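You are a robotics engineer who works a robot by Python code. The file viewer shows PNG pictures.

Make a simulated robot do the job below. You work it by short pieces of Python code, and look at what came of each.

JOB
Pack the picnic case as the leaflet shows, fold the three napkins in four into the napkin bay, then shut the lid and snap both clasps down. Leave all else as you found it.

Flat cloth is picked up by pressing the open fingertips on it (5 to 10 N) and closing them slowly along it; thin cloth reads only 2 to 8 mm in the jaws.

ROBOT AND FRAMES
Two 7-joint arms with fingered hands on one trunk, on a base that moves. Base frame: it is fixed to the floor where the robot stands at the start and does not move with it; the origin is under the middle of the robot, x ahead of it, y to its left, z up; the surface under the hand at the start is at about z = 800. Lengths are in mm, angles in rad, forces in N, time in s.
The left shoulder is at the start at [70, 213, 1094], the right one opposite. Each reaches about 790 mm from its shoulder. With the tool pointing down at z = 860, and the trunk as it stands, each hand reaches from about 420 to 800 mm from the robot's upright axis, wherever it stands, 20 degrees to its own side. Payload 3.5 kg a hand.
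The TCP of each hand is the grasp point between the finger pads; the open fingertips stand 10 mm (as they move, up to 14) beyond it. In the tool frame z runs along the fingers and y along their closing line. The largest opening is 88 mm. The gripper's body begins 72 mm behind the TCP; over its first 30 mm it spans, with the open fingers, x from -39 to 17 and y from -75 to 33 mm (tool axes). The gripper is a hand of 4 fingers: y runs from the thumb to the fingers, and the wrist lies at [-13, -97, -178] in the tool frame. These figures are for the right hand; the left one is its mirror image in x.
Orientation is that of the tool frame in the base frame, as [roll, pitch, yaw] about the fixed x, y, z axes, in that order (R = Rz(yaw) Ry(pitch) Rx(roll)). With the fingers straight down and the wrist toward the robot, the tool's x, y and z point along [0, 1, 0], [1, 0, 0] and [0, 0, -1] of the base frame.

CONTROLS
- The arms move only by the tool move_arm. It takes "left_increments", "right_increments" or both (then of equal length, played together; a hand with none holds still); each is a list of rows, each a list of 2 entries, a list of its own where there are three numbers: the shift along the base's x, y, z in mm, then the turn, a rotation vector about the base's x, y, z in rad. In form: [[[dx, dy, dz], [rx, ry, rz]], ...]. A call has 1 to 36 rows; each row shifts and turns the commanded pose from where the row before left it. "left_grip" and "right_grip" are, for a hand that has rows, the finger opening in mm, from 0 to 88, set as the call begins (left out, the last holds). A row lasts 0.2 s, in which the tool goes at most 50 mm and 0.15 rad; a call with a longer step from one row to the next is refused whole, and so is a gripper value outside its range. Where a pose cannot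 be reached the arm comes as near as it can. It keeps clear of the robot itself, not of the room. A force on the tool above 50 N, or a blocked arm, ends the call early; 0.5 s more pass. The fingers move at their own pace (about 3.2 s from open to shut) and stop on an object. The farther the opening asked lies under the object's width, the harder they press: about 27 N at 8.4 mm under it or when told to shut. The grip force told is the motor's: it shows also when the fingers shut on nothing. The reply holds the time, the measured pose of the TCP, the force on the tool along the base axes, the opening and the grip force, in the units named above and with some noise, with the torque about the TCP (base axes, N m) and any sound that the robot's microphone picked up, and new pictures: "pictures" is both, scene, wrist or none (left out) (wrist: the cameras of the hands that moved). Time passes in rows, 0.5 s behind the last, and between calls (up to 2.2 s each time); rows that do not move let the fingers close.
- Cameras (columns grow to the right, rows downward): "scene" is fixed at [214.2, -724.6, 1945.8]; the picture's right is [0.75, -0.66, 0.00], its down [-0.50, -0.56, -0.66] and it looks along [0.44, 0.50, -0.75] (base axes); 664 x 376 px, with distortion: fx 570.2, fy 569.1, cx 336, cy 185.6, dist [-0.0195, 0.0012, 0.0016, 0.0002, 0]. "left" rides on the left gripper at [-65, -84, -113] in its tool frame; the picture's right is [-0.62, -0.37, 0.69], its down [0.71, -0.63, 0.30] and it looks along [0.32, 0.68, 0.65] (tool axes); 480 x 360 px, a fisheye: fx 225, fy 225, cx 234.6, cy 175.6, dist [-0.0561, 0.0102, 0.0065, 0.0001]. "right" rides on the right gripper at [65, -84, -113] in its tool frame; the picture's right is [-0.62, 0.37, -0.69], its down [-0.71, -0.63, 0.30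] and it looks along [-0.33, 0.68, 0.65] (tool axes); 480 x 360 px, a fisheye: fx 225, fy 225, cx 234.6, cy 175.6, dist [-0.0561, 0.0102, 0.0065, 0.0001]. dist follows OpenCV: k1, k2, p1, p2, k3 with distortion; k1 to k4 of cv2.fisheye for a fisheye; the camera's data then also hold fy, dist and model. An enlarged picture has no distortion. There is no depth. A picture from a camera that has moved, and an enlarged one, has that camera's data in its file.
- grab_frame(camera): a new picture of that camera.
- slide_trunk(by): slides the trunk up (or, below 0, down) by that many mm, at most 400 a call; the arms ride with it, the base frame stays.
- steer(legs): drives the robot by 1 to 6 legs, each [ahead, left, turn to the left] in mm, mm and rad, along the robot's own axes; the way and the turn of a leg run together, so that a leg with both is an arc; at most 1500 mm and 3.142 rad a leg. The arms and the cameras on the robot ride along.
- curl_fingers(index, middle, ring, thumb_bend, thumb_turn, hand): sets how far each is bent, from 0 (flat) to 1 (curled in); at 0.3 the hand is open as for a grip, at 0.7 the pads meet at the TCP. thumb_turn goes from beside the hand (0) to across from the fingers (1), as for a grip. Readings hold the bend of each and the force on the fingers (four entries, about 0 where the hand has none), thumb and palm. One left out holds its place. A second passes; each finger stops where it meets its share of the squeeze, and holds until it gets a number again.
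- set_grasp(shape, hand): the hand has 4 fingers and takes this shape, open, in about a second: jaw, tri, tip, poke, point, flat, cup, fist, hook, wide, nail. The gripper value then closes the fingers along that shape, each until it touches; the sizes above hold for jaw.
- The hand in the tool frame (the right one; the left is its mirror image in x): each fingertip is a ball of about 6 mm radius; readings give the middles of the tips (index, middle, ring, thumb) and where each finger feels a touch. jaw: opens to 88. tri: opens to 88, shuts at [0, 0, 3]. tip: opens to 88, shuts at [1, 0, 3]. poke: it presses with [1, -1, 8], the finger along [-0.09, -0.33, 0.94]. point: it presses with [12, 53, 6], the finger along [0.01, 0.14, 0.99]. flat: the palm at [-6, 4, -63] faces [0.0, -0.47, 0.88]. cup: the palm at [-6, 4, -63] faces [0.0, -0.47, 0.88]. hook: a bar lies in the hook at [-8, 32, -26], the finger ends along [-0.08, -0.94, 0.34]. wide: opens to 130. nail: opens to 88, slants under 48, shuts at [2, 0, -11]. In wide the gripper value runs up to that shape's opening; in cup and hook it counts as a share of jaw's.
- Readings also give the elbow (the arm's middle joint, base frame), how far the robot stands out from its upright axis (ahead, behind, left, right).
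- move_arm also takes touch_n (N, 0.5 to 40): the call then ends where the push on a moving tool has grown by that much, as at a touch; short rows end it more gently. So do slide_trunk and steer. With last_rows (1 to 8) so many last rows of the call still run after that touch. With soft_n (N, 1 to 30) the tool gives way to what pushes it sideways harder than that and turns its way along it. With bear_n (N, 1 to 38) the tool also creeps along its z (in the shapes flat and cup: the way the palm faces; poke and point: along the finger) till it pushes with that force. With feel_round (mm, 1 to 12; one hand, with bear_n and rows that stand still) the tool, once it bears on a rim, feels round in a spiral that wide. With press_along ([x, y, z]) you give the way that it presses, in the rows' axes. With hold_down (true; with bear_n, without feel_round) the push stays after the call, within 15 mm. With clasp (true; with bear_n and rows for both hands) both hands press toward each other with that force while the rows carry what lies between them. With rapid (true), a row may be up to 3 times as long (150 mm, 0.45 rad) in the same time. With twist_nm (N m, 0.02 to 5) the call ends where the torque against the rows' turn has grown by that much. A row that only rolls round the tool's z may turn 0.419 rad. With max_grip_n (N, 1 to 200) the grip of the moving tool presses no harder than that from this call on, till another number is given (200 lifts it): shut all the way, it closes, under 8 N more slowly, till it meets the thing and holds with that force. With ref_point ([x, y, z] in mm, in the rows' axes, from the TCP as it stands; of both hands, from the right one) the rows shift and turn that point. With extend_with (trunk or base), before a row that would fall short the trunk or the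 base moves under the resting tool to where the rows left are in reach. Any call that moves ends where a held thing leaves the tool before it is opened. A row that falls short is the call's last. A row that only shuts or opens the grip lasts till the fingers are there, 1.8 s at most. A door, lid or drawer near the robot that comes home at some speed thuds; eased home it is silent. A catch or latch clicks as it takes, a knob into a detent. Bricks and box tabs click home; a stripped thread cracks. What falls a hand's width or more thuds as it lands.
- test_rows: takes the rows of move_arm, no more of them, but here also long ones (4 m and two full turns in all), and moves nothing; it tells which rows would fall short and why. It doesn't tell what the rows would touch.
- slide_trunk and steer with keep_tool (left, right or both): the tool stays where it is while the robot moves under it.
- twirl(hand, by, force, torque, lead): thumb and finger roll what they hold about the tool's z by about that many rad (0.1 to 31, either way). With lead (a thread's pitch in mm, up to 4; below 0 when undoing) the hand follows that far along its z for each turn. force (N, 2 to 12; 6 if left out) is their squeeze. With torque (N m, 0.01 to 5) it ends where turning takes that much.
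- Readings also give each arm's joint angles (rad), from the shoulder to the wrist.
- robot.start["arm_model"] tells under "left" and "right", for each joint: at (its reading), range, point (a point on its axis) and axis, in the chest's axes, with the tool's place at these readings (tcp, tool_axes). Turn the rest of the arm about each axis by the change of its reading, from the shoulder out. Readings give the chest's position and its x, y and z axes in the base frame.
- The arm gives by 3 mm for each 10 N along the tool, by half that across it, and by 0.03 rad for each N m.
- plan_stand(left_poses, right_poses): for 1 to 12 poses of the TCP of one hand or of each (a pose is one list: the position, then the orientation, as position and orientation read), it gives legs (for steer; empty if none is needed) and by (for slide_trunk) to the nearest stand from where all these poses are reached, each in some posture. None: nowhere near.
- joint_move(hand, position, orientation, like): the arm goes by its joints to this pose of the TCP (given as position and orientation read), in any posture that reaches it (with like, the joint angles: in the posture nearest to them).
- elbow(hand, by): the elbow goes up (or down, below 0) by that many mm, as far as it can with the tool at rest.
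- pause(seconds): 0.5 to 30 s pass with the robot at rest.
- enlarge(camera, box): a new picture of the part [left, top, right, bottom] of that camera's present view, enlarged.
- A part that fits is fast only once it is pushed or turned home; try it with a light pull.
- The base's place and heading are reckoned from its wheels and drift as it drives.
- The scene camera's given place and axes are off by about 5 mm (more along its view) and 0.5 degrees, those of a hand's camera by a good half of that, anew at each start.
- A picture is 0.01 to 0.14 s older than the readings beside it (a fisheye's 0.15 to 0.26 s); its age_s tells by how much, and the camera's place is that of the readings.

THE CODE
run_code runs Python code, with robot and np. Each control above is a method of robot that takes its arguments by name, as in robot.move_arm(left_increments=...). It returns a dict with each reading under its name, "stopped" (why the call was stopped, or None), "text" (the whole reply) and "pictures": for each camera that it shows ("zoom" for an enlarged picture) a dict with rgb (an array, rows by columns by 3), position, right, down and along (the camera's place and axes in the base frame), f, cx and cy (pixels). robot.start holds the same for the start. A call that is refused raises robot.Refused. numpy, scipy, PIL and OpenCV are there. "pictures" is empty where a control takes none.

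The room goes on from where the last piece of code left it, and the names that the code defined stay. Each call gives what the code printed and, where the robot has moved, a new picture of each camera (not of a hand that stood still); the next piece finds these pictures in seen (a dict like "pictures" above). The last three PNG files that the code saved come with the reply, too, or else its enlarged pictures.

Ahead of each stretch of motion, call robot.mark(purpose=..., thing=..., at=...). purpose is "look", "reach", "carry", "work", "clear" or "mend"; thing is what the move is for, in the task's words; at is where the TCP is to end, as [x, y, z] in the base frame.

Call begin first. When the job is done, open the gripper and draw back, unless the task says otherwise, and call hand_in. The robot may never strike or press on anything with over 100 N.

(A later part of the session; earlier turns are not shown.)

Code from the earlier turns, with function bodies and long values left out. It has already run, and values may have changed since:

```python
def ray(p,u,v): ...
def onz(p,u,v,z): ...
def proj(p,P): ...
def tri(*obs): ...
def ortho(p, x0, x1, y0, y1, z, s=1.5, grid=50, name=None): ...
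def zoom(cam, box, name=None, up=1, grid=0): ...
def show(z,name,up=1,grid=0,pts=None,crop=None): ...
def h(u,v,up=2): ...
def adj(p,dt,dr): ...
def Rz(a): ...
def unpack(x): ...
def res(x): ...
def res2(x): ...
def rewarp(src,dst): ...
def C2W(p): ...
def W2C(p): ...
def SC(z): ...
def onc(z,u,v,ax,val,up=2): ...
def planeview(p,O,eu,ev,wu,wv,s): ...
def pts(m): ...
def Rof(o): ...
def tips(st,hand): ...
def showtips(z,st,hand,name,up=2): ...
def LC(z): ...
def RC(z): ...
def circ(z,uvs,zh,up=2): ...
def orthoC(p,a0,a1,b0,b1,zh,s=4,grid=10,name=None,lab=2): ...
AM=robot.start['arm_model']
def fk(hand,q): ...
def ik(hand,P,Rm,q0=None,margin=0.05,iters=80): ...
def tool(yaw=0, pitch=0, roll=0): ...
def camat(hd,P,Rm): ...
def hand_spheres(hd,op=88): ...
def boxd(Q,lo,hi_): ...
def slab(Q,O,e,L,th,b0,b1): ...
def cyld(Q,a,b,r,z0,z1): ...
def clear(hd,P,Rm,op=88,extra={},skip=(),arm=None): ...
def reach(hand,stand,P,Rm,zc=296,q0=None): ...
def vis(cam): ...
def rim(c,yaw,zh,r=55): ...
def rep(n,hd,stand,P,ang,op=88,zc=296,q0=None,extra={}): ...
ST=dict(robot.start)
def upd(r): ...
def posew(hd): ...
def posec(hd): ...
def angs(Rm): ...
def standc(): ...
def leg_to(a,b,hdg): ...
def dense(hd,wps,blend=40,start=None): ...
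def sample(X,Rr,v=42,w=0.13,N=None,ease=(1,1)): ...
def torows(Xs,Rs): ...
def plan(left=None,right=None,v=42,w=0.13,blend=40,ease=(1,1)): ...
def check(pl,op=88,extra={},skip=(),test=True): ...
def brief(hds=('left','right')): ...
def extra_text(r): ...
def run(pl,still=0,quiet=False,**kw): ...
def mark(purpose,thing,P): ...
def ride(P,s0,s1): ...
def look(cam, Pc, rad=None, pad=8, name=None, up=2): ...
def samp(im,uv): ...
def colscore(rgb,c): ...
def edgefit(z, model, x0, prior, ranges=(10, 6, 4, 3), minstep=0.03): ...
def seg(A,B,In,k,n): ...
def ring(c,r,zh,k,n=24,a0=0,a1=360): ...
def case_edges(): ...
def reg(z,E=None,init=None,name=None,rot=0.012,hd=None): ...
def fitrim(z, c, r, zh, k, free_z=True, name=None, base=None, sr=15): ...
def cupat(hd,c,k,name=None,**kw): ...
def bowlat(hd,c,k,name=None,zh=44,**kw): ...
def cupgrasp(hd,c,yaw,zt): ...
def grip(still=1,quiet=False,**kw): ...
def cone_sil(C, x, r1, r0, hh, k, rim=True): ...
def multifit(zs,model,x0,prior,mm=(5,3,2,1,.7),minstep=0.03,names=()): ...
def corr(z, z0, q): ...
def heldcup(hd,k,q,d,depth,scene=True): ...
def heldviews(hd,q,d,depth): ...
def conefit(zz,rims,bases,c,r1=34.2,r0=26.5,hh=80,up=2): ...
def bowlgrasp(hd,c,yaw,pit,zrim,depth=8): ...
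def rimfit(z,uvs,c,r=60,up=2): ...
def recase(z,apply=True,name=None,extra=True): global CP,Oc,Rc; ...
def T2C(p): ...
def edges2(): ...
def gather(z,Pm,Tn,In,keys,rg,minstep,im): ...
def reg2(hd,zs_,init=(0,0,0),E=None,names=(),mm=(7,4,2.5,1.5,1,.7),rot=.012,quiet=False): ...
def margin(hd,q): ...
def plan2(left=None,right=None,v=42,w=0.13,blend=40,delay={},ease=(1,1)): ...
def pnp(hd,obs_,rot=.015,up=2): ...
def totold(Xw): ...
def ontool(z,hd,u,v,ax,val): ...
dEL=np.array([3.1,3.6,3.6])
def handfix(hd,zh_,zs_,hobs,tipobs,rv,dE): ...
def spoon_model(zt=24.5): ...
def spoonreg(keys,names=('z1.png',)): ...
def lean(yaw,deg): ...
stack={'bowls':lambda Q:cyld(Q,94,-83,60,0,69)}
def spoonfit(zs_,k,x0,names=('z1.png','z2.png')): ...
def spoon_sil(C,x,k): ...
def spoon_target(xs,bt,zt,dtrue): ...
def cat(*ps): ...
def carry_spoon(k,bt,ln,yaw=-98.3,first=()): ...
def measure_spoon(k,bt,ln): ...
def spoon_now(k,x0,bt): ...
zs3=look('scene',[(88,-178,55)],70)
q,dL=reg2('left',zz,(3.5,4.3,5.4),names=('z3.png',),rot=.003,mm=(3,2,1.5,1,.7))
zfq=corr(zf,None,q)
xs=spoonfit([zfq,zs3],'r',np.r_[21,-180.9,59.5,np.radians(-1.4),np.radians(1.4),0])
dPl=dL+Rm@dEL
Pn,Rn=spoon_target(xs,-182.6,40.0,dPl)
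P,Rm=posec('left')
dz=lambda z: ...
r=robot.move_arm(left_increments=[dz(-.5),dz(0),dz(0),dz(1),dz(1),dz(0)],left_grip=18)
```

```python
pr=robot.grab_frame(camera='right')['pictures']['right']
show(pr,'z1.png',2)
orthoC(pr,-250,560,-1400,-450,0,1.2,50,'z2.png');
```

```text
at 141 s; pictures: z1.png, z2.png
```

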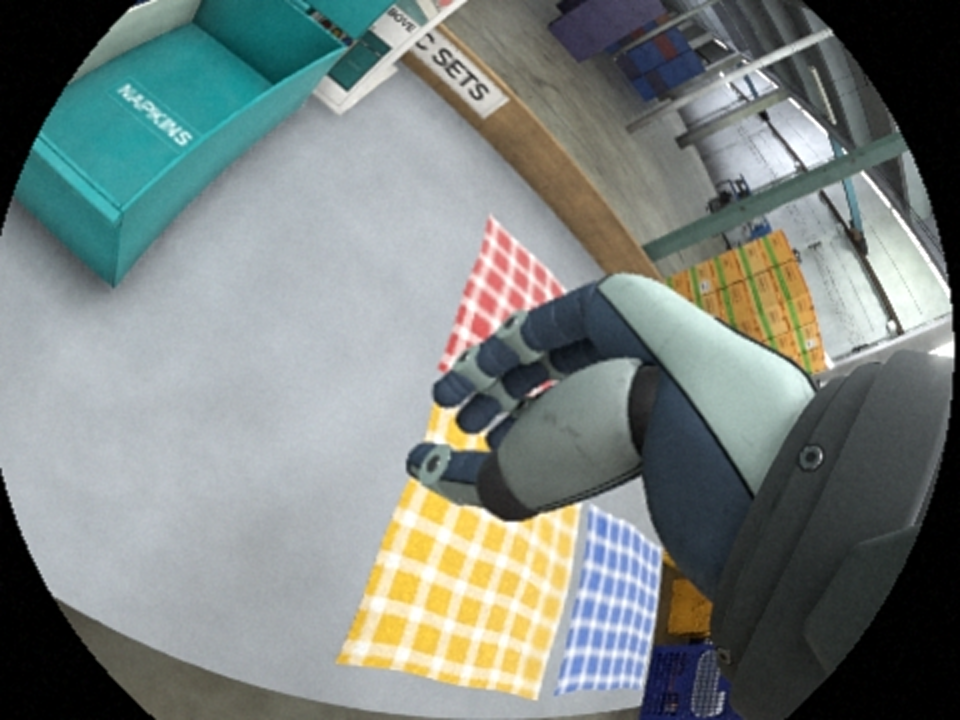

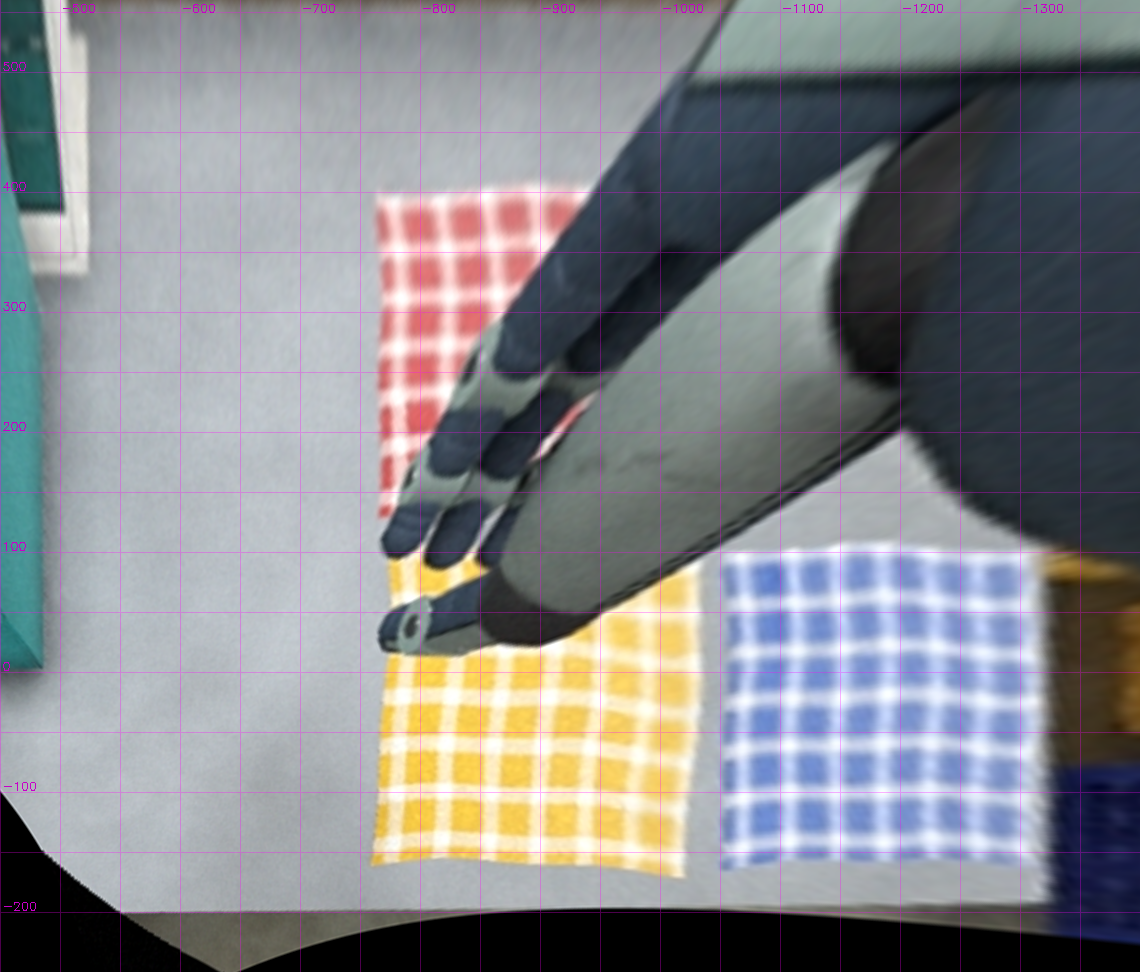

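```python
qL0=np.array([1.6,.5,0,1.9,0,0,0.]); 
qL=np.array(ST['left_joint angles']); qR=np.array(ST['right_joint angles'])
print(AM['left']['at'],AM['right']['at'])
for sa in(-470,-500):
    S=(sa,-895,0); print('stand',S)
    q=None
    for P_,an in[((-30,-790,170),(0,0,0)),((-30,-790,10),(0,0,0)),((-30,-790,140),(0,0,0)),((80,-790,25),(0,-30,0)),((80,-790,25),(0,-45,0)),((20,-895,100),(-90,0,0)),((20,-895,10),(-90,0,0)),((20,-895,220),(-45,0,0))]:
        q=rep(str(P_),'left',S,P_,an,50,q0=q)
    q=None
    for P_,an in[((-30,-1000,170),(0,0,0)),((-30,-1000,10),(0,0,0)),((80,-1000,25),(0,-30,0))]:
        q=rep(str(P_),'right',S,P_,an,50,q0=q)
S=(-420,-895,0); q=None
for P_,an in[((265,-790,170),(0,0,0)),((265,-790,10),(0,0,0)),((265,-790,10),(0,10,0))]: q=rep(str(P_),'left',S,P_,an,50,q0=q)
S=(-430,-640,0); q=None
for P_,an in[((30,-391,230),(0,0,0)),((30,-391,130),(0,0,0)),((40,-391,110),(0,-15,0)),((150,-391,25),(0,-30,0)),((190,-391,60),(0,-30,0))]: q=rep(str(P_),'left',S,P_,an,20,q0=q)
```

```text
[2.64976, 0.5716, 0.81472, 2.25182, 0.95609, 0.00716, -0.03875] [2.65499, 0.80023, 0.57544, 2.08357, 0.84509, 0.04311, -0.44995]
stand (-470, -895, 0)
   (-30, -790, 170) (0, 0, 0) err 0 0.0 [2.56, 0.36, 0.9, 2.27, 0.95, 0.08, 0.2] {'table': (161, 0), 'front': (282, 12), 'rightw': (282, 12), 'back': (392, 13)}
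   (-30, -790, 10) (0, 0, 0) err 0 0.0 [2.11, 0.2, 0.71, 2.21, 0.85, 0.57, 0.26] {'table': (1, 0), 'front': (262, 20), 'rightw': (263, 17), 'leaf': (380, 13)}
   (-30, -790, 140) (0, 0, 0) err 0 0.0 [2.48, 0.33, 0.86, 2.28, 0.93, 0.18, 0.23] {'table': (131, 0), 'front': (276, 12), 'rightw': (276, 12), 'back': (386, 13)}
   (80, -790, 25) (0, -30, 0) err 0 0.0 [1.95, 0.08, 0.68, 1.21, 0.8, -0.52, -0.35] {'table': (1, 4), 'rightw': (257, 20), 'front': (262, 28), 'leaf': (292, 14)}
   (80, -790, 25) (0, -45, 0) err 0 0.0 [1.78, -0.14, 0.42, 0.7, 0.83, -1.1, -0.5] {'table': (-5, 4), 'rightw': (256, 20), 'front': (268, 27), 'leaf': (287, 17)}
   (20, -895, 100) (-90, 0, 0) err 0 0.0 [2.08, 0.32, 0.83, 1.6, 0.26, -0.57, -1.52] {'table': (91, 0), 'front': (282, 27), 'rightw': (284, 27), 'lid': (384, 22)}
   (20, -895, 10) (-90, 0, 0) err 0 0.0 [1.89, 0.27, 0.77, 1.53, 0.18, -0.45, -1.62] {'table': (1, 0), 'front': (235, 27), 'rightw': (236, 27), 'back': (359, 22)}
   (20, -895, 220) (-45, 0, 0) err 0 0.0 [2.39, 0.36, 1.02, 1.82, 0.63, -0.24, -0.72] {'table': (211, 0), 'front': (375, 27), 'rightw': (378, 27), 'lid': (471, 20)}
   (-30, -1000, 170) (0, 0, 0) err 0 0.0 [2.58, 0.35, 0.87, 2.27, 0.91, 0.07, 0.2] {'table': (161, 0), 'front': (475, 23), 'rightw': (477, 23), 'back': (575, 5)}
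   (-30, -1000, 10) (0, 0, 0) err 0 0.0 [2.12, 0.18, 0.68, 2.21, 0.82, 0.57, 0.27] {'table': (1, 0), 'front': (439, 23), 'rightw': (441, 23), 'leaf': (549, 5)}
   (80, -1000, 25) (0, -30, 0) err 0 0.0 [1.97, 0.07, 0.64, 1.23, 0.75, -0.54, -0.32] {'table': (1, 4), 'rightw': (431, 23), 'front': (435, 23), 'back': (481, 23)}
stand (-500, -895, 0)
   (-30, -790, 170) (0, 0, 0) err 0 0.0 [2.51, 0.35, 0.87, 2.15, 0.92, 0.07, 0.1] {'table': (161, 0), 'front': (282, 12), 'rightw': (282, 12), 'back': (392, 13)}
   (-30, -790, 10) (0, 0, 0) err 0 0.0 [2.09, 0.23, 0.7, 2.09, 0.79, 0.52, 0.13] {'table': (1, 0), 'front': (262, 20), 'rightw': (263, 17), 'leaf': (380, 13)}
   (-30, -790, 140) (0, 0, 0) err 0 0.0 [2.44, 0.33, 0.84, 2.16, 0.9, 0.16, 0.12] {'table': (131, 0), 'front': (276, 12), 'rightw': (276, 12), 'back': (386, 13)}
   (80, -790, 25) (0, -30, 0) err 0 0.0 [1.88, 0.0, 0.62, 0.98, 0.8, -0.65, -0.42] {'table': (1, 4), 'rightw': (257, 20), 'front': (264, 28), 'leaf': (292, 14)}
   (80, -790, 25) (0, -45, 0) err 0 0.0 [1.59, -0.21, 0.11, 0.3, 0.52, -1.41, -0.28] {'table': (-5, 4), 'rightw': (256, 20), 'front': (259, 27), 'leaf': (287, 17)}
   (20, -895, 100) (-90, 0, 0) err 0 0.0 [1.9, 0.33, 1.11, 1.4, 0.59, -0.61, -1.76] {'table': (91, 0), 'front': (268, 27), 'rightw': (269, 27), 'lid': (384, 22)}
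   (20, -895, 10) (-90, 0, 0) err 0 0.0 [1.72, 0.3, 1.05, 1.34, 0.5, -0.51, -1.84] {'table': (1, 0), 'front': (223, 27), 'rightw': (225, 27), 'back': (359, 22)}
   (20, -895, 220) (-45, 0, 0) err 0 0.0 [2.14, 0.39, 1.33, 1.64, 0.93, -0.19, -0.94] {'table': (211, 0), 'front': (347, 26), 'rightw': (350, 26), 'div': (466, 25)}
   (-30, -1000, 170) (0, 0, 0) err 0 0.0 [2.53, 0.34, 0.84, 2.15, 0.9, 0.06, 0.1] {'table': (161, 0), 'front': (475, 23), 'rightw': (477, 23), 'back': (575, 5)}
   (-30, -1000, 10) (0, 0, 0) err 0 0.0 [2.1, 0.22, 0.68, 2.1, 0.77, 0.51, 0.14] {'table': (1, 0), 'front': (439, 23), 'rightw': (441, 23), 'leaf': (549, 5)}
   (80, -1000, 25) (0, -30, 0) err 0 0.0 [1.89, -0.0, 0.59, 0.99, 0.76, -0.66, -0.39] {'table': (1, 4), 'rightw': (431, 23), 'front': (435, 23), 'back': (481, 23)}
   (265, -790, 170) (0, 0, 0) err 0 0.0 [2.09, 0.06, 0.73, 0.98, 0.76, -0.32, -0.45] {'table': (161, 0), 'leaf': (250, 13), 'lid': (270, 17), 'back': (281, 12)}
   (265, -790, 10) (0, 0, 0) err 0 0.0 [1.77, 0.05, 0.69, 0.95, 0.59, -0.07, -0.42] {'table': (1, 0), 'leaf': (228, 13), 'rightw': (240, 27), 'front': (244, 27)}
   (265, -790, 10) (0, 10, 0) err 0 0.0 [1.8, 0.12, 0.68, 1.17, 0.51, 0.24, -0.38] {'table': (-4, 0), 'rightw': (229, 27), 'leaf': (229, 13), 'front': (231, 27)}
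   (30, -391, 230) (0, 0, 0) err 0 0.0 [2.79, 0.83, 0.69, 2.16, 1.01, -0.09, -0.38] {'front': (126, 0), 'rightw': (152, 4), 'div': (175, 12), 'table': (221, 0)}
   (30, -391, 130) (0, 0, 0) err 0 0.0 [2.56, 0.86, 0.6, 2.25, 0.87, 0.23, -0.37] {'front': (28, 0), 'rightw': (87, 4), 'div': (90, 12), 'table': (121, 0)}
   (40, -391, 110) (0, -15, 0) err 0 0.0 [2.43, 0.72, 0.62, 2.0, 0.88, -0.09, -0.44] {'front': (20, 0), 'div': (75, 12), 'rightw': (82, 4), 'table': (97, 4)}
   (150, -391, 25) (0, -30, 0) err 0 0.0 [1.91, 0.3, 0.56, 1.04, 0.79, -0.62, -0.68] {'table': (8, 4), 'rightw': (53, 23), 'div': (58, 17), 'back': (67, 16)}
   (190, -391, 60) (0, -30, 0) err 0 0.0 [1.82, 0.13, 0.41, 0.63, 0.77, -0.94, -0.74] {'back': (30, 7), 'table': (43, 4), 'lid': (45, 7), 'div': (61, 13)}
at 141 s; pictures: none, as the robot has not moved
```

```python
S1=np.array([-470,-895,0.]); s0=standc()
PL=ride((-32,-790,170),S1,s0); PR=ride((-32,-1000,170),S1,s0); print(PL,PR)
P,Rm=posec('left')
pl=plan2(left=[(P+[0,0,85],Rm,25),(PL,(s0[2],0,0))],right=[(PR,(s0[2],0,0))],v=40,w=.14,delay={'right':7})
check(pl,18,extra={'stack':stack} if callable(stack) else {})
```

```text
[  43.5 -217.2  170. ] [   0.2 -422.6  170. ]
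left rows 15 ikerr 0 [2.76, 0.15, 0.61, 2.29, 0.58, 0.04, 0.26] {'front': (31, 6, 1), 'table': (53, 4, 1), 'div': (71, 13, 1), 'leftw': (98, 23, 1)}
right rows 15 ikerr 0 [2.29, 0.5, 1.23, 2.26, 1.29, 0.14, 0.16] {'front': (66, 0, 15), 'rightw': (71, 12, 13), 'div': (156, 0, 15), 'table': (161, 0, 15)}
every row is in reach
left fingertips at the last pose, as now bent (base frame): [[652.0, -92.0, 964.0], [658.0, -78.0, 964.0], [663.0, -66.0, 968.0], [625.0, -76.0, 965.0]]
right fingertips at the last pose, as now bent (base frame): [[574.0, -278.0, 965.0], [568.0, -291.0, 965.0], [563.0, -304.0, 968.0], [546.0, -272.0, 966.0]]
at 141 s; pictures: scene
```

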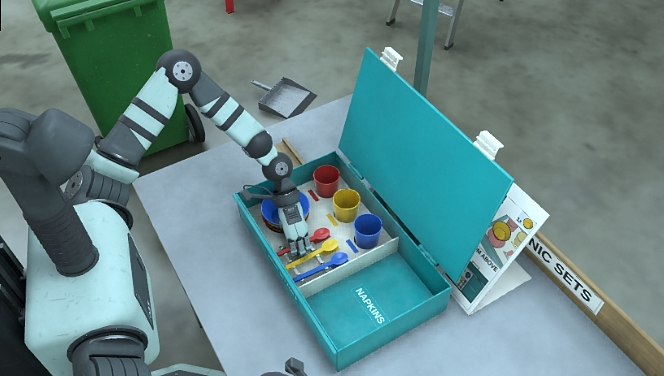

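```python
mark('clear','red spoon',PL)
r=run(pl)
z=look('scene',[(140,-150,50)],170,name='z1.png')
print(leg_to(*S1))
```

```text
>> left joints allow a turn about the tool's z of: [3.491, -1.222]
right joints allow a turn about the tool's z of: [1.571, -3.491]
left P [  43.3 -216.8  170.1] ang [-11.9   0.1   0.1] w 16.3 gf 0.2 F [-0.2 -0.  -0.2] ff [0.0, 0.0, 0.0, 0.0, 0.1, 0.0] q [2.79, 0.14, 0.6, 2.31, 0.57, 0.04, 0.28]
right P [  -0.5 -423.5  169.4] ang [-12.1   0.   -0.1] w 16.6 gf 0.1 F [ 0.   0.3 -0.4] ff [0.0, 0.0, 0.0, 0.0, 0.0, 0.1] q [2.38, 0.47, 1.15, 2.28, 1.21, 0.12, 0.19]
t 145.3 stopped None stand [-406.7 -229.6  -11.9] chest z 1095.5
[6.020494520346832, -669.5280195209904, 0.20755079456942652]
at 145 s; pictures: scene, right, left, z1.png
```

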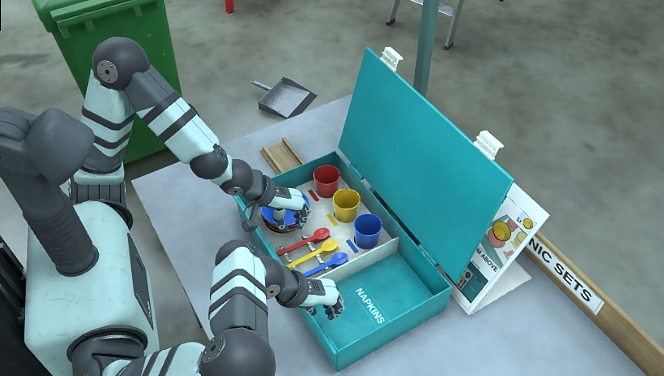

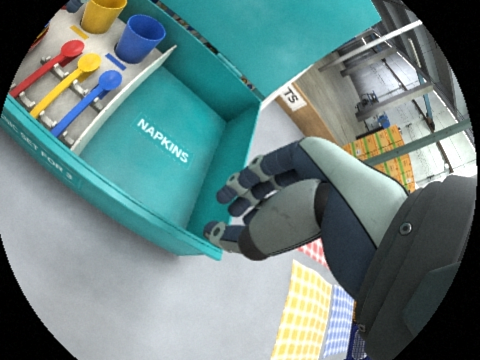

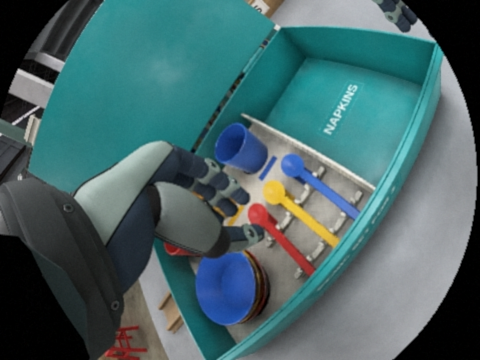

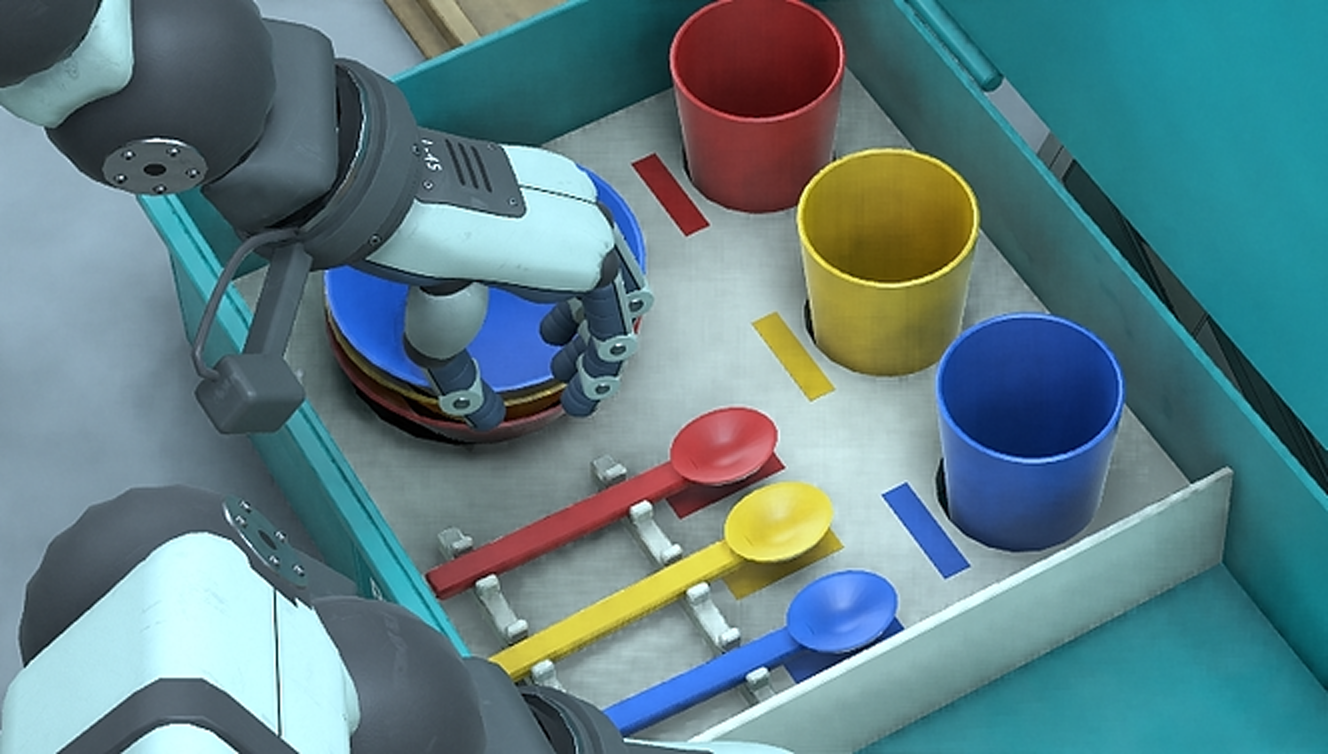

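```python
print(ST['stands out'], W2C(np.array([214.2,-724.6,1945.8])))
p0=robot.start['pictures']['right']; show(p0,'z1.png',2)
orthoC(p0,-1000,300,-2000,0,-798,.5,100,'z2.png');
show(seen['left'],'z3.png',2)
```

```text
[490.0, 260.0, 310.0, 390.0] [-258.4 -926.  1147.5]
at 145 s; pictures: z1.png, z2.png, z3.png
```

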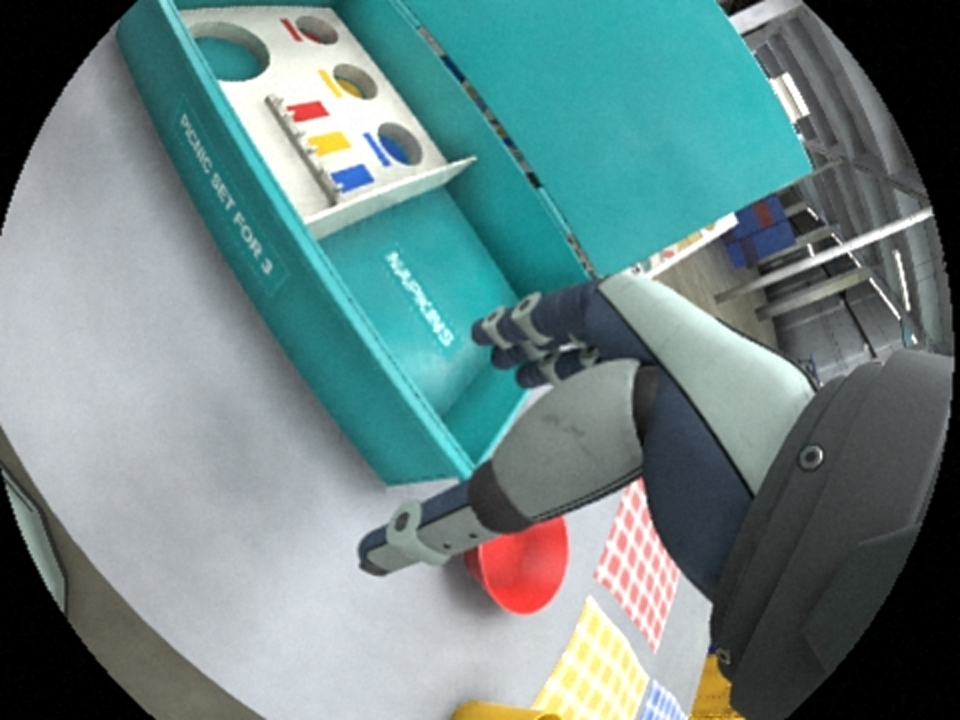

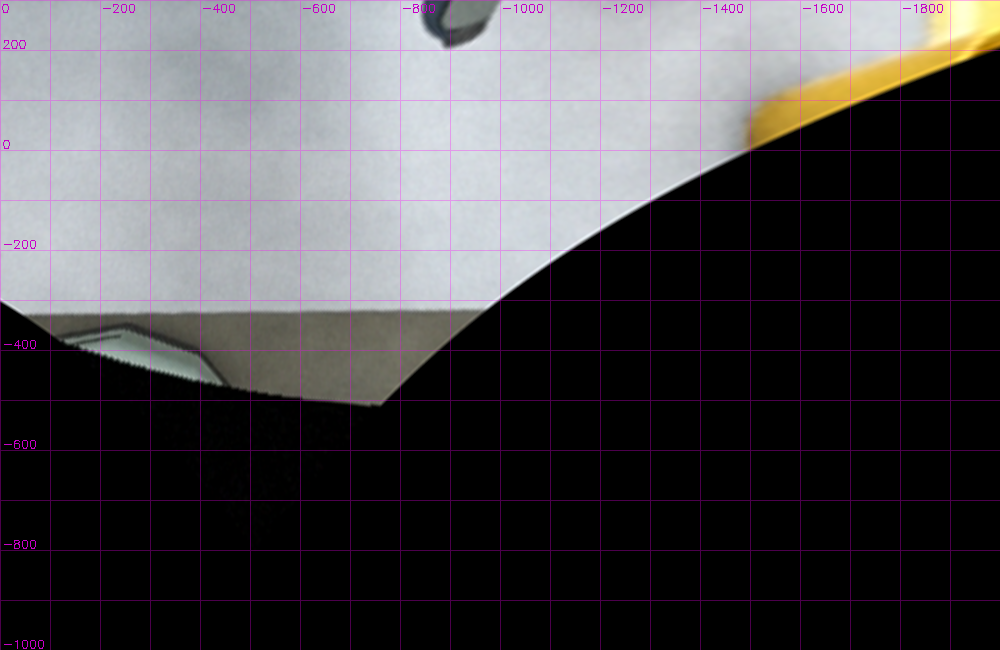

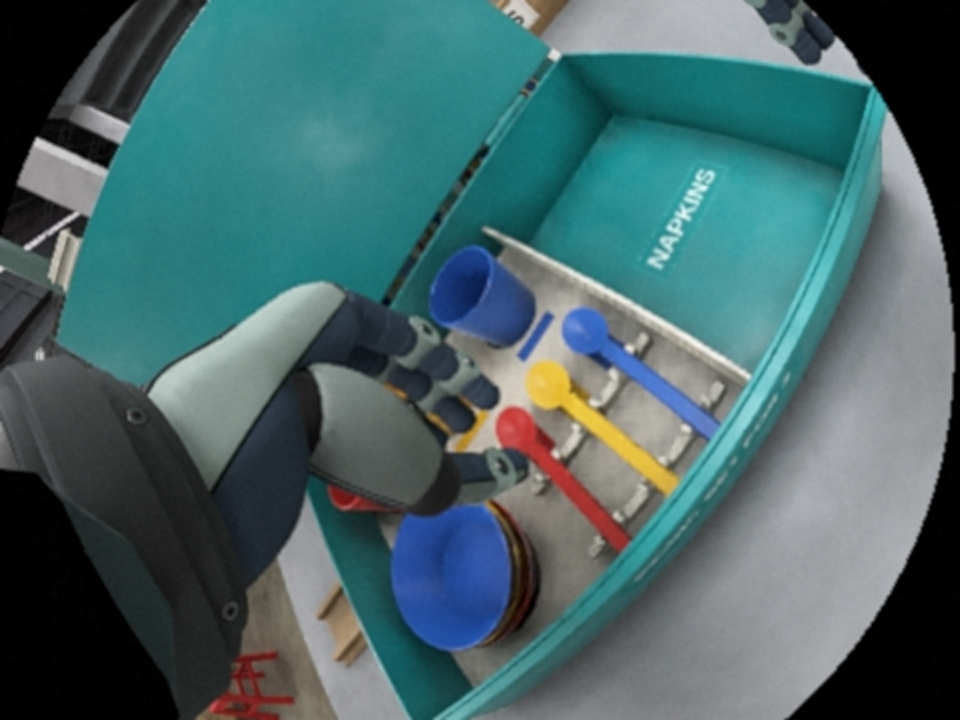

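```python
mark('reach','yellow napkin',(-32,-790,170))
r=upd(robot.steer(legs=[leg_to(*S1)])); extra_text(r); brief()
pL=robot.grab_frame(camera='left')['pictures']['left']; pR=robot.grab_frame(camera='right')['pictures']['right']
orthoC(pL,-220,450,-1350,-650,0,1.4,50,'z1.png'); orthoC(pR,-220,450,-1350,-650,0,1.4,50,'z2.png');
```

```text
left P [ -31.3 -786.8  169.7] ang [-0.   0.1  0.1] w 16.3 gf 0.0 F [-0.1  0.1 -0.2] ff [0.0, 0.0, 0.0, 0.0, 0.1, 0.0] q [2.79, 0.14, 0.6, 2.31, 0.57, 0.04, 0.28]
right P [ -31.3 -998.3  169.9] ang [-0.2 -0.1 -0.2] w 16.6 gf 0.1 F [-0.4 -0.1 -0.4] ff [0.0, 0.0, 0.0, 0.0, 0.0, 0.1] q [2.38, 0.47, 1.15, 2.28, 1.22, 0.12, 0.19]
t 149.3 stopped None stand [-472.4 -893.4    0. ] chest z 1095.3
at 149 s; pictures: scene, right, left, z1.png, z2.png
```

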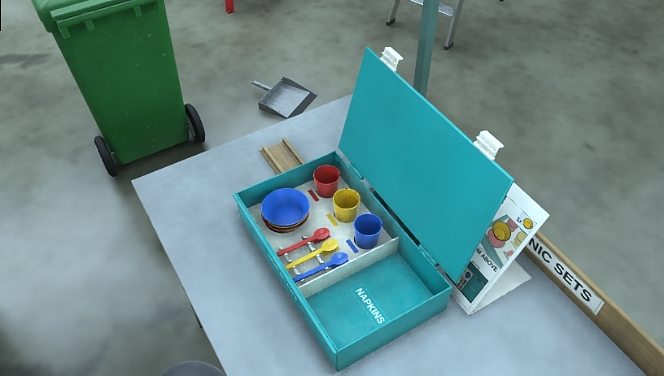

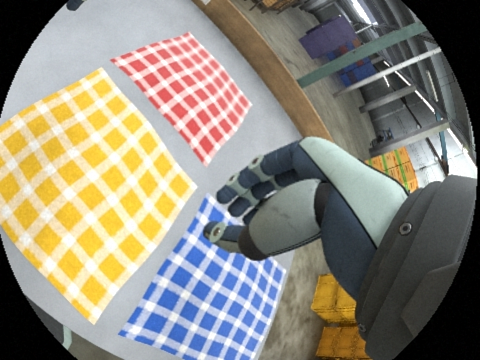

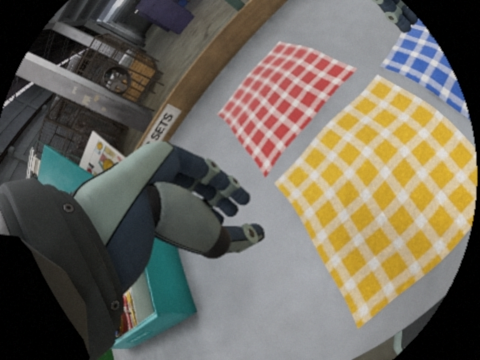

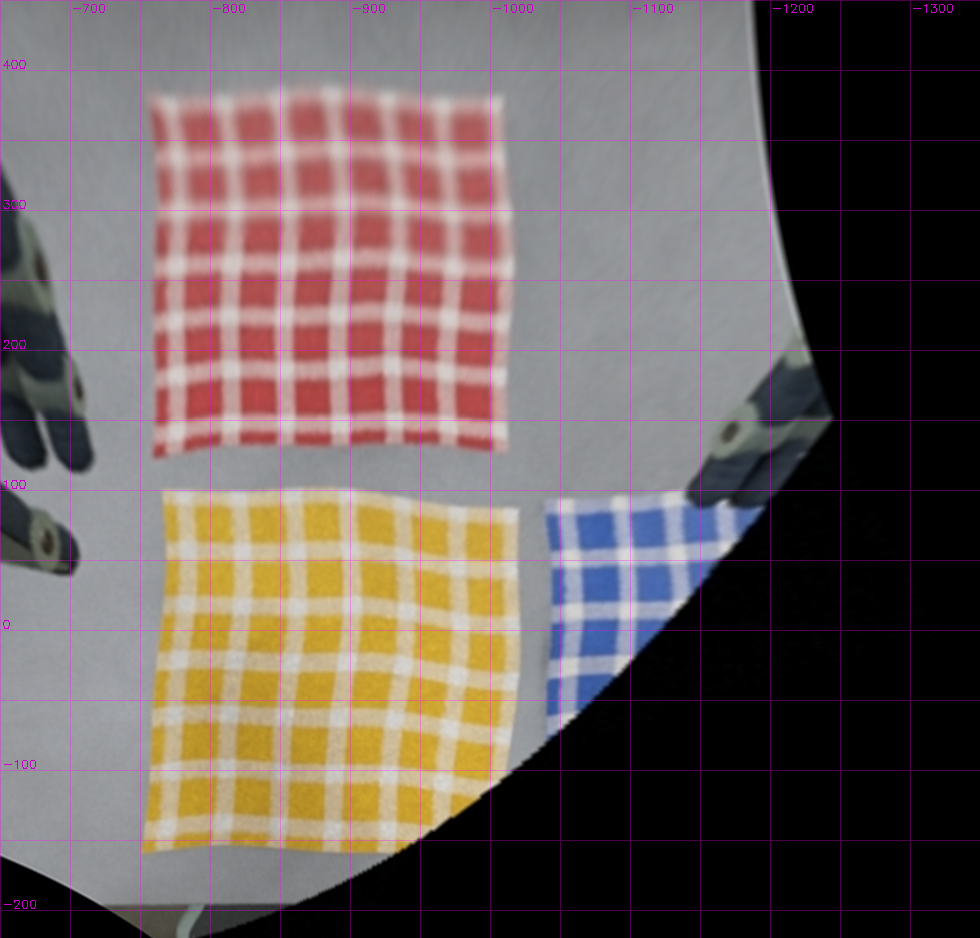

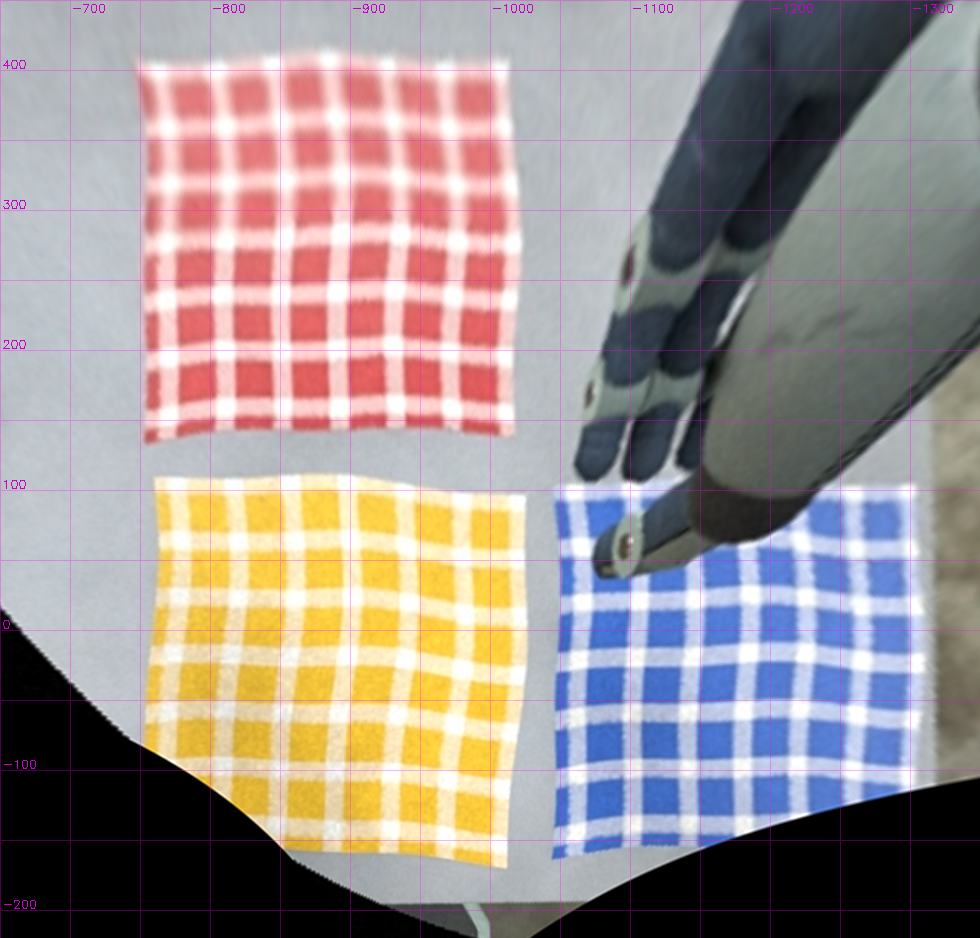

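```python
zl=look('left',[(110,-750,0),(110,-1030,0),(-165,-745,0),(-100,-1000,0)],pad=4)
zr=look('right',[(110,-755,0),(110,-1030,0),(-175,-1015,0),(-90,-760,0)],pad=4)
orthoC(zl,-190,130,-1050,-730,-5,3,10,'z1.png',lab=5); orthoC(zr,-190,130,-1050,-730,3,3,10,'z2.png',lab=5);
z=look('right',[(-30,-1015,0)],70,name='z3.png')
```

```text
at 149 s; pictures: z1.png, z2.png, z3.png
```

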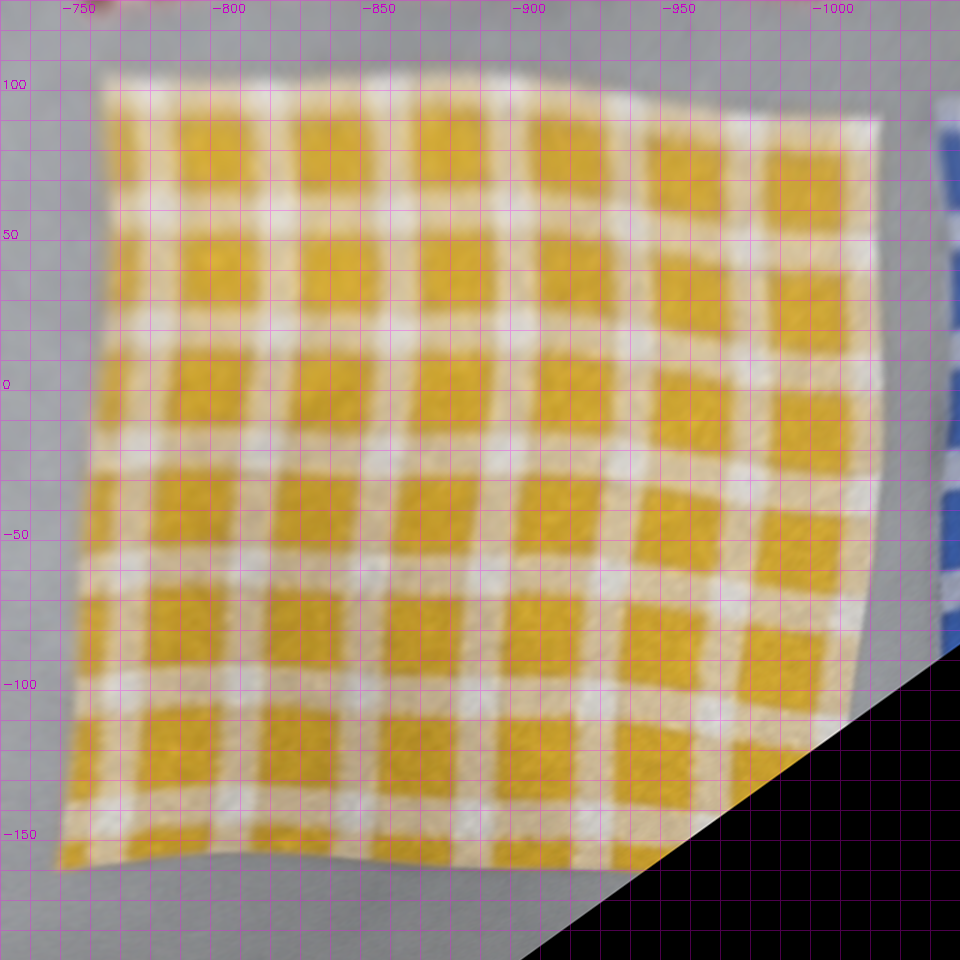

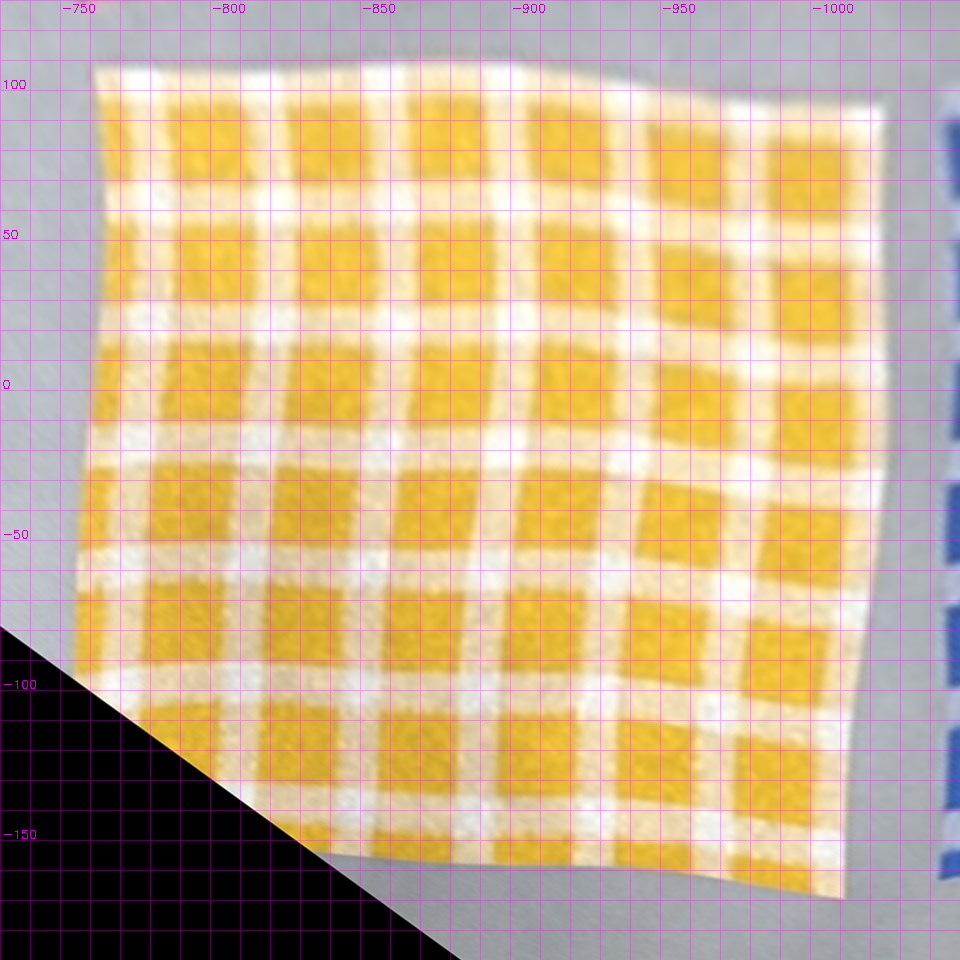

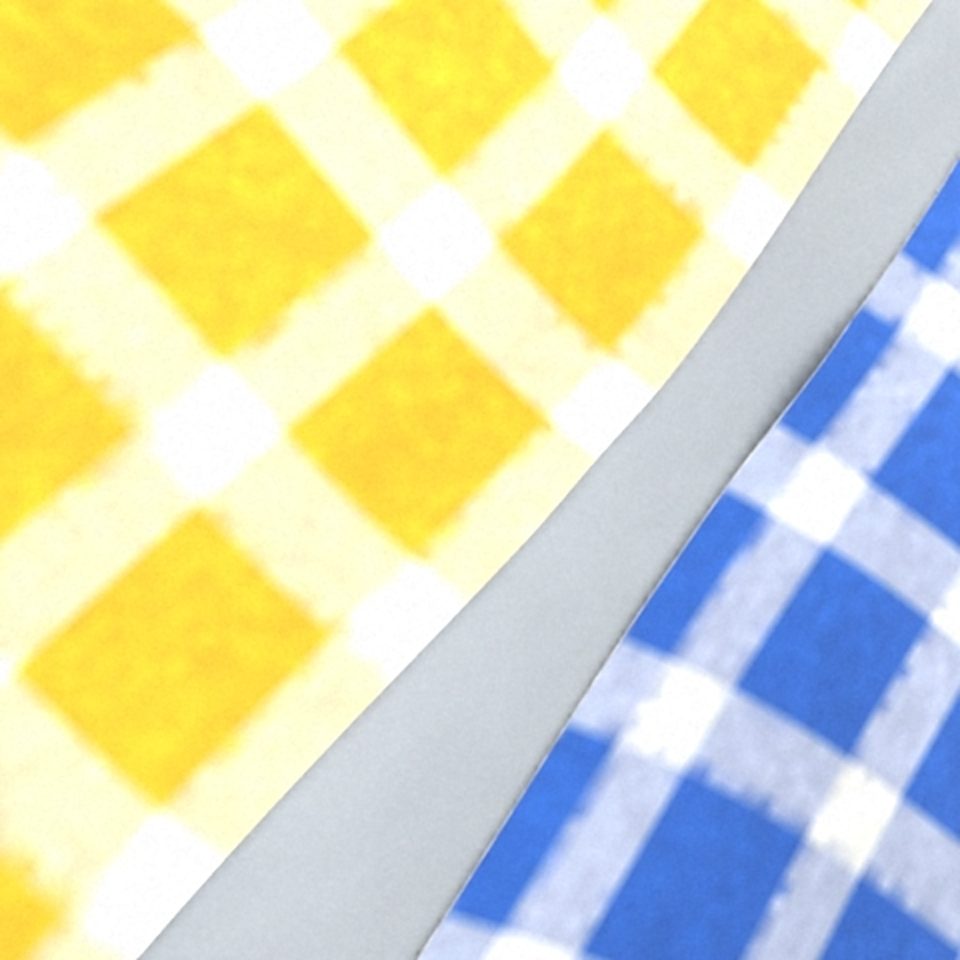

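```python
PL=np.array([-29.6,-787,20.]); PR=np.array([-34,-999,25.])
pl=plan(left=[(PL,(-2,0,0))],right=[(PR,(-2,0,0))],v=32)
check(pl,50)
mark('reach','yellow napkin',PL)
r=run(pl,still=1,left_grip=50,right_grip=50)
print(ST['left_fingertips'],ST['right_fingertips'])
print(W2C(tips(ST,'left')),W2C(tips(ST,'right')))
```

```text
left rows 6 ikerr 0 [2.29, -0.0, 0.47, 2.23, 0.51, 0.51, 0.28] {'table': (11, 0, 6), 'front': (259, 20, 6), 'rightw': (260, 17, 6), 'back': (379, 14, 4)}
right rows 6 ikerr 0 [2.0, 0.34, 0.93, 2.22, 1.11, 0.57, 0.27] {'table': (16, 0, 6), 'front': (437, 23, 6), 'rightw': (439, 23, 6), 'leaf': (552, 5, 6)}
every row is in reach
left fingertips at the last pose, as now bent (base frame): [[478.0, -639.0, 814.0], [481.0, -624.0, 814.0], [484.0, -611.0, 818.0], [449.0, -627.0, 815.0]]
right fingertips at the last pose, as now bent (base frame): [[435.0, -836.0, 820.0], [432.0, -850.0, 820.0], [429.0, -863.0, 823.0], [407.0, -835.0, 821.0]]
>> left joints allow a turn about the tool's z of: [3.316, -3.665]
right joints allow a turn about the tool's z of: [3.665, -3.491]
left P [ -29.7 -787.5   20.2] ang [-2.2  0.   0.2] w 49.2 gf 0.0 F [ 0.1 -0.1  0.1] ff [0.1, 0.0, 0.0, 0.0, 0.0, 0.0] q [2.3, -0.02, 0.47, 2.26, 0.52, 0.53, 0.31]
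right P [  -34.1 -1000.5    24.9] ang [-1.7  0.1  0.1] w 49.7 gf 0.1 F [-0.2 -0.  -0.3] ff [0.0, 0.0, 0.0, 0.1, 0.0, 0.1] q [2.01, 0.33, 0.93, 2.25, 1.12, 0.59, 0.31]
t 150.9 stopped None stand [-472.3 -893.6    0. ] chest z 1096.4
[[-4.6, 31.1, 4.0], [9.5, 30.7, 3.8], [23.1, 30.5, -0.6], [0.2, -30.4, 3.4]] [[5.8, 30.9, 2.7], [-8.7, 31.5, 2.3], [-24.1, 31.3, 0.2], [0.4, -31.6, 2.9]]
[[   1.3 -793.3   16.2]
 [   1.4 -779.2   16.5]
 [   1.7 -765.6   20.9]
 [ -60.  -786.1   16.8]] [[   -3.   -995.6    22.3]
 [   -2.8 -1010.1    22.6]
 [   -3.5 -1025.5    24.7]
 [  -65.6  -999.1    21.9]]
at 151 s; pictures: scene, right, left
```

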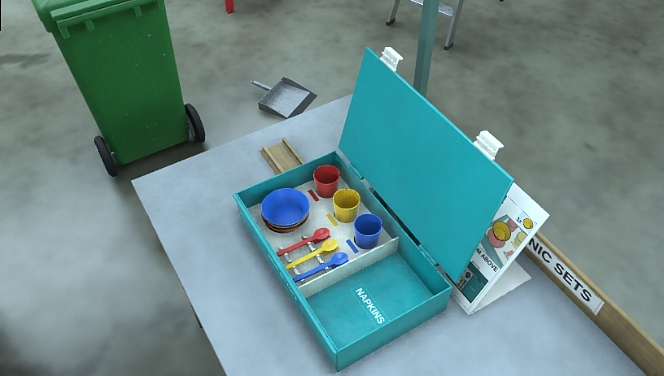

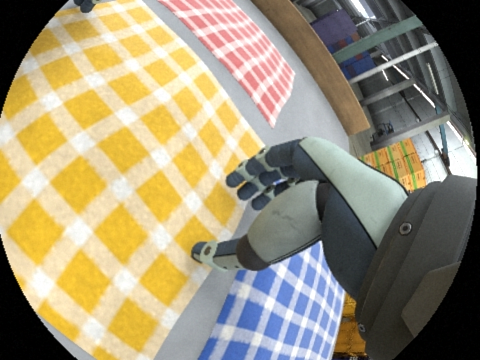

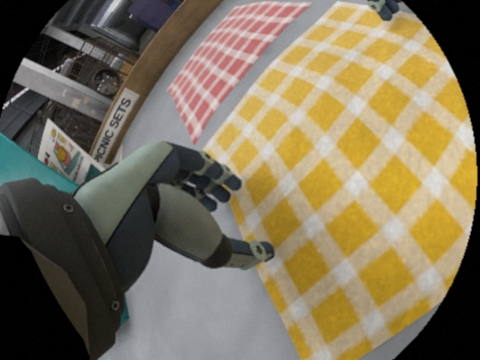

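```python
mark('reach','yellow napkin',(-29.6,-787,7))
rows=[dz(-4),dz(-2),dz(0),dz(0),dz(0),dz(0)]
r=upd(robot.move_arm(left_increments=rows,right_increments=rows,bear_n=7)); extra_text(r); brief()
print(W2C(tips(ST,'left')),W2C(tips(ST,'right')))
zl=look('left',[posec('left')[0]],75,name='z1.png'); zr=look('right',[posec('right')[0]],75,name='z2.png')
```

```text
>> left joints allow a turn about the tool's z of: [3.316, -3.665]
right joints allow a turn about the tool's z of: [3.665, -3.491]
left P [ -29.4 -787.9    8.4] ang [-2.2  0.1  0.2] w 49.2 gf 0.2 F [-0.1  0.4  8.4] ff [0.0, 0.0, 0.1, 0.0, 0.0, 0.1] q [2.26, -0.03, 0.46, 2.23, 0.52, 0.56, 0.31]
right P [ -33.1 -999.8   12.1] ang [-2.2  0.5  0.2] w 50.2 gf 0.0 F [-0.3  0.3  8.3] ff [0.0, 0.0, 0.0, 0.0, 0.0, 0.1] q [1.97, 0.31, 0.91, 2.22, 1.11, 0.63, 0.31]
t 152.6 stopped None stand [-472.3 -893.6    0. ] chest z 1096.6
[[   1.9 -793.8    5.6]
 [   1.4 -780.3    5.6]
 [   2.  -766.     9.1]
 [ -61.6 -787.1    5.5]] [[   -2.1  -996.3     9.6]
 [   -1.9 -1009.7    10. ]
 [   -2.7 -1025.1    12.1]
 [  -64.6  -998.2     8.9]]
at 153 s; pictures: scene, right, left, z1.png, z2.png
```

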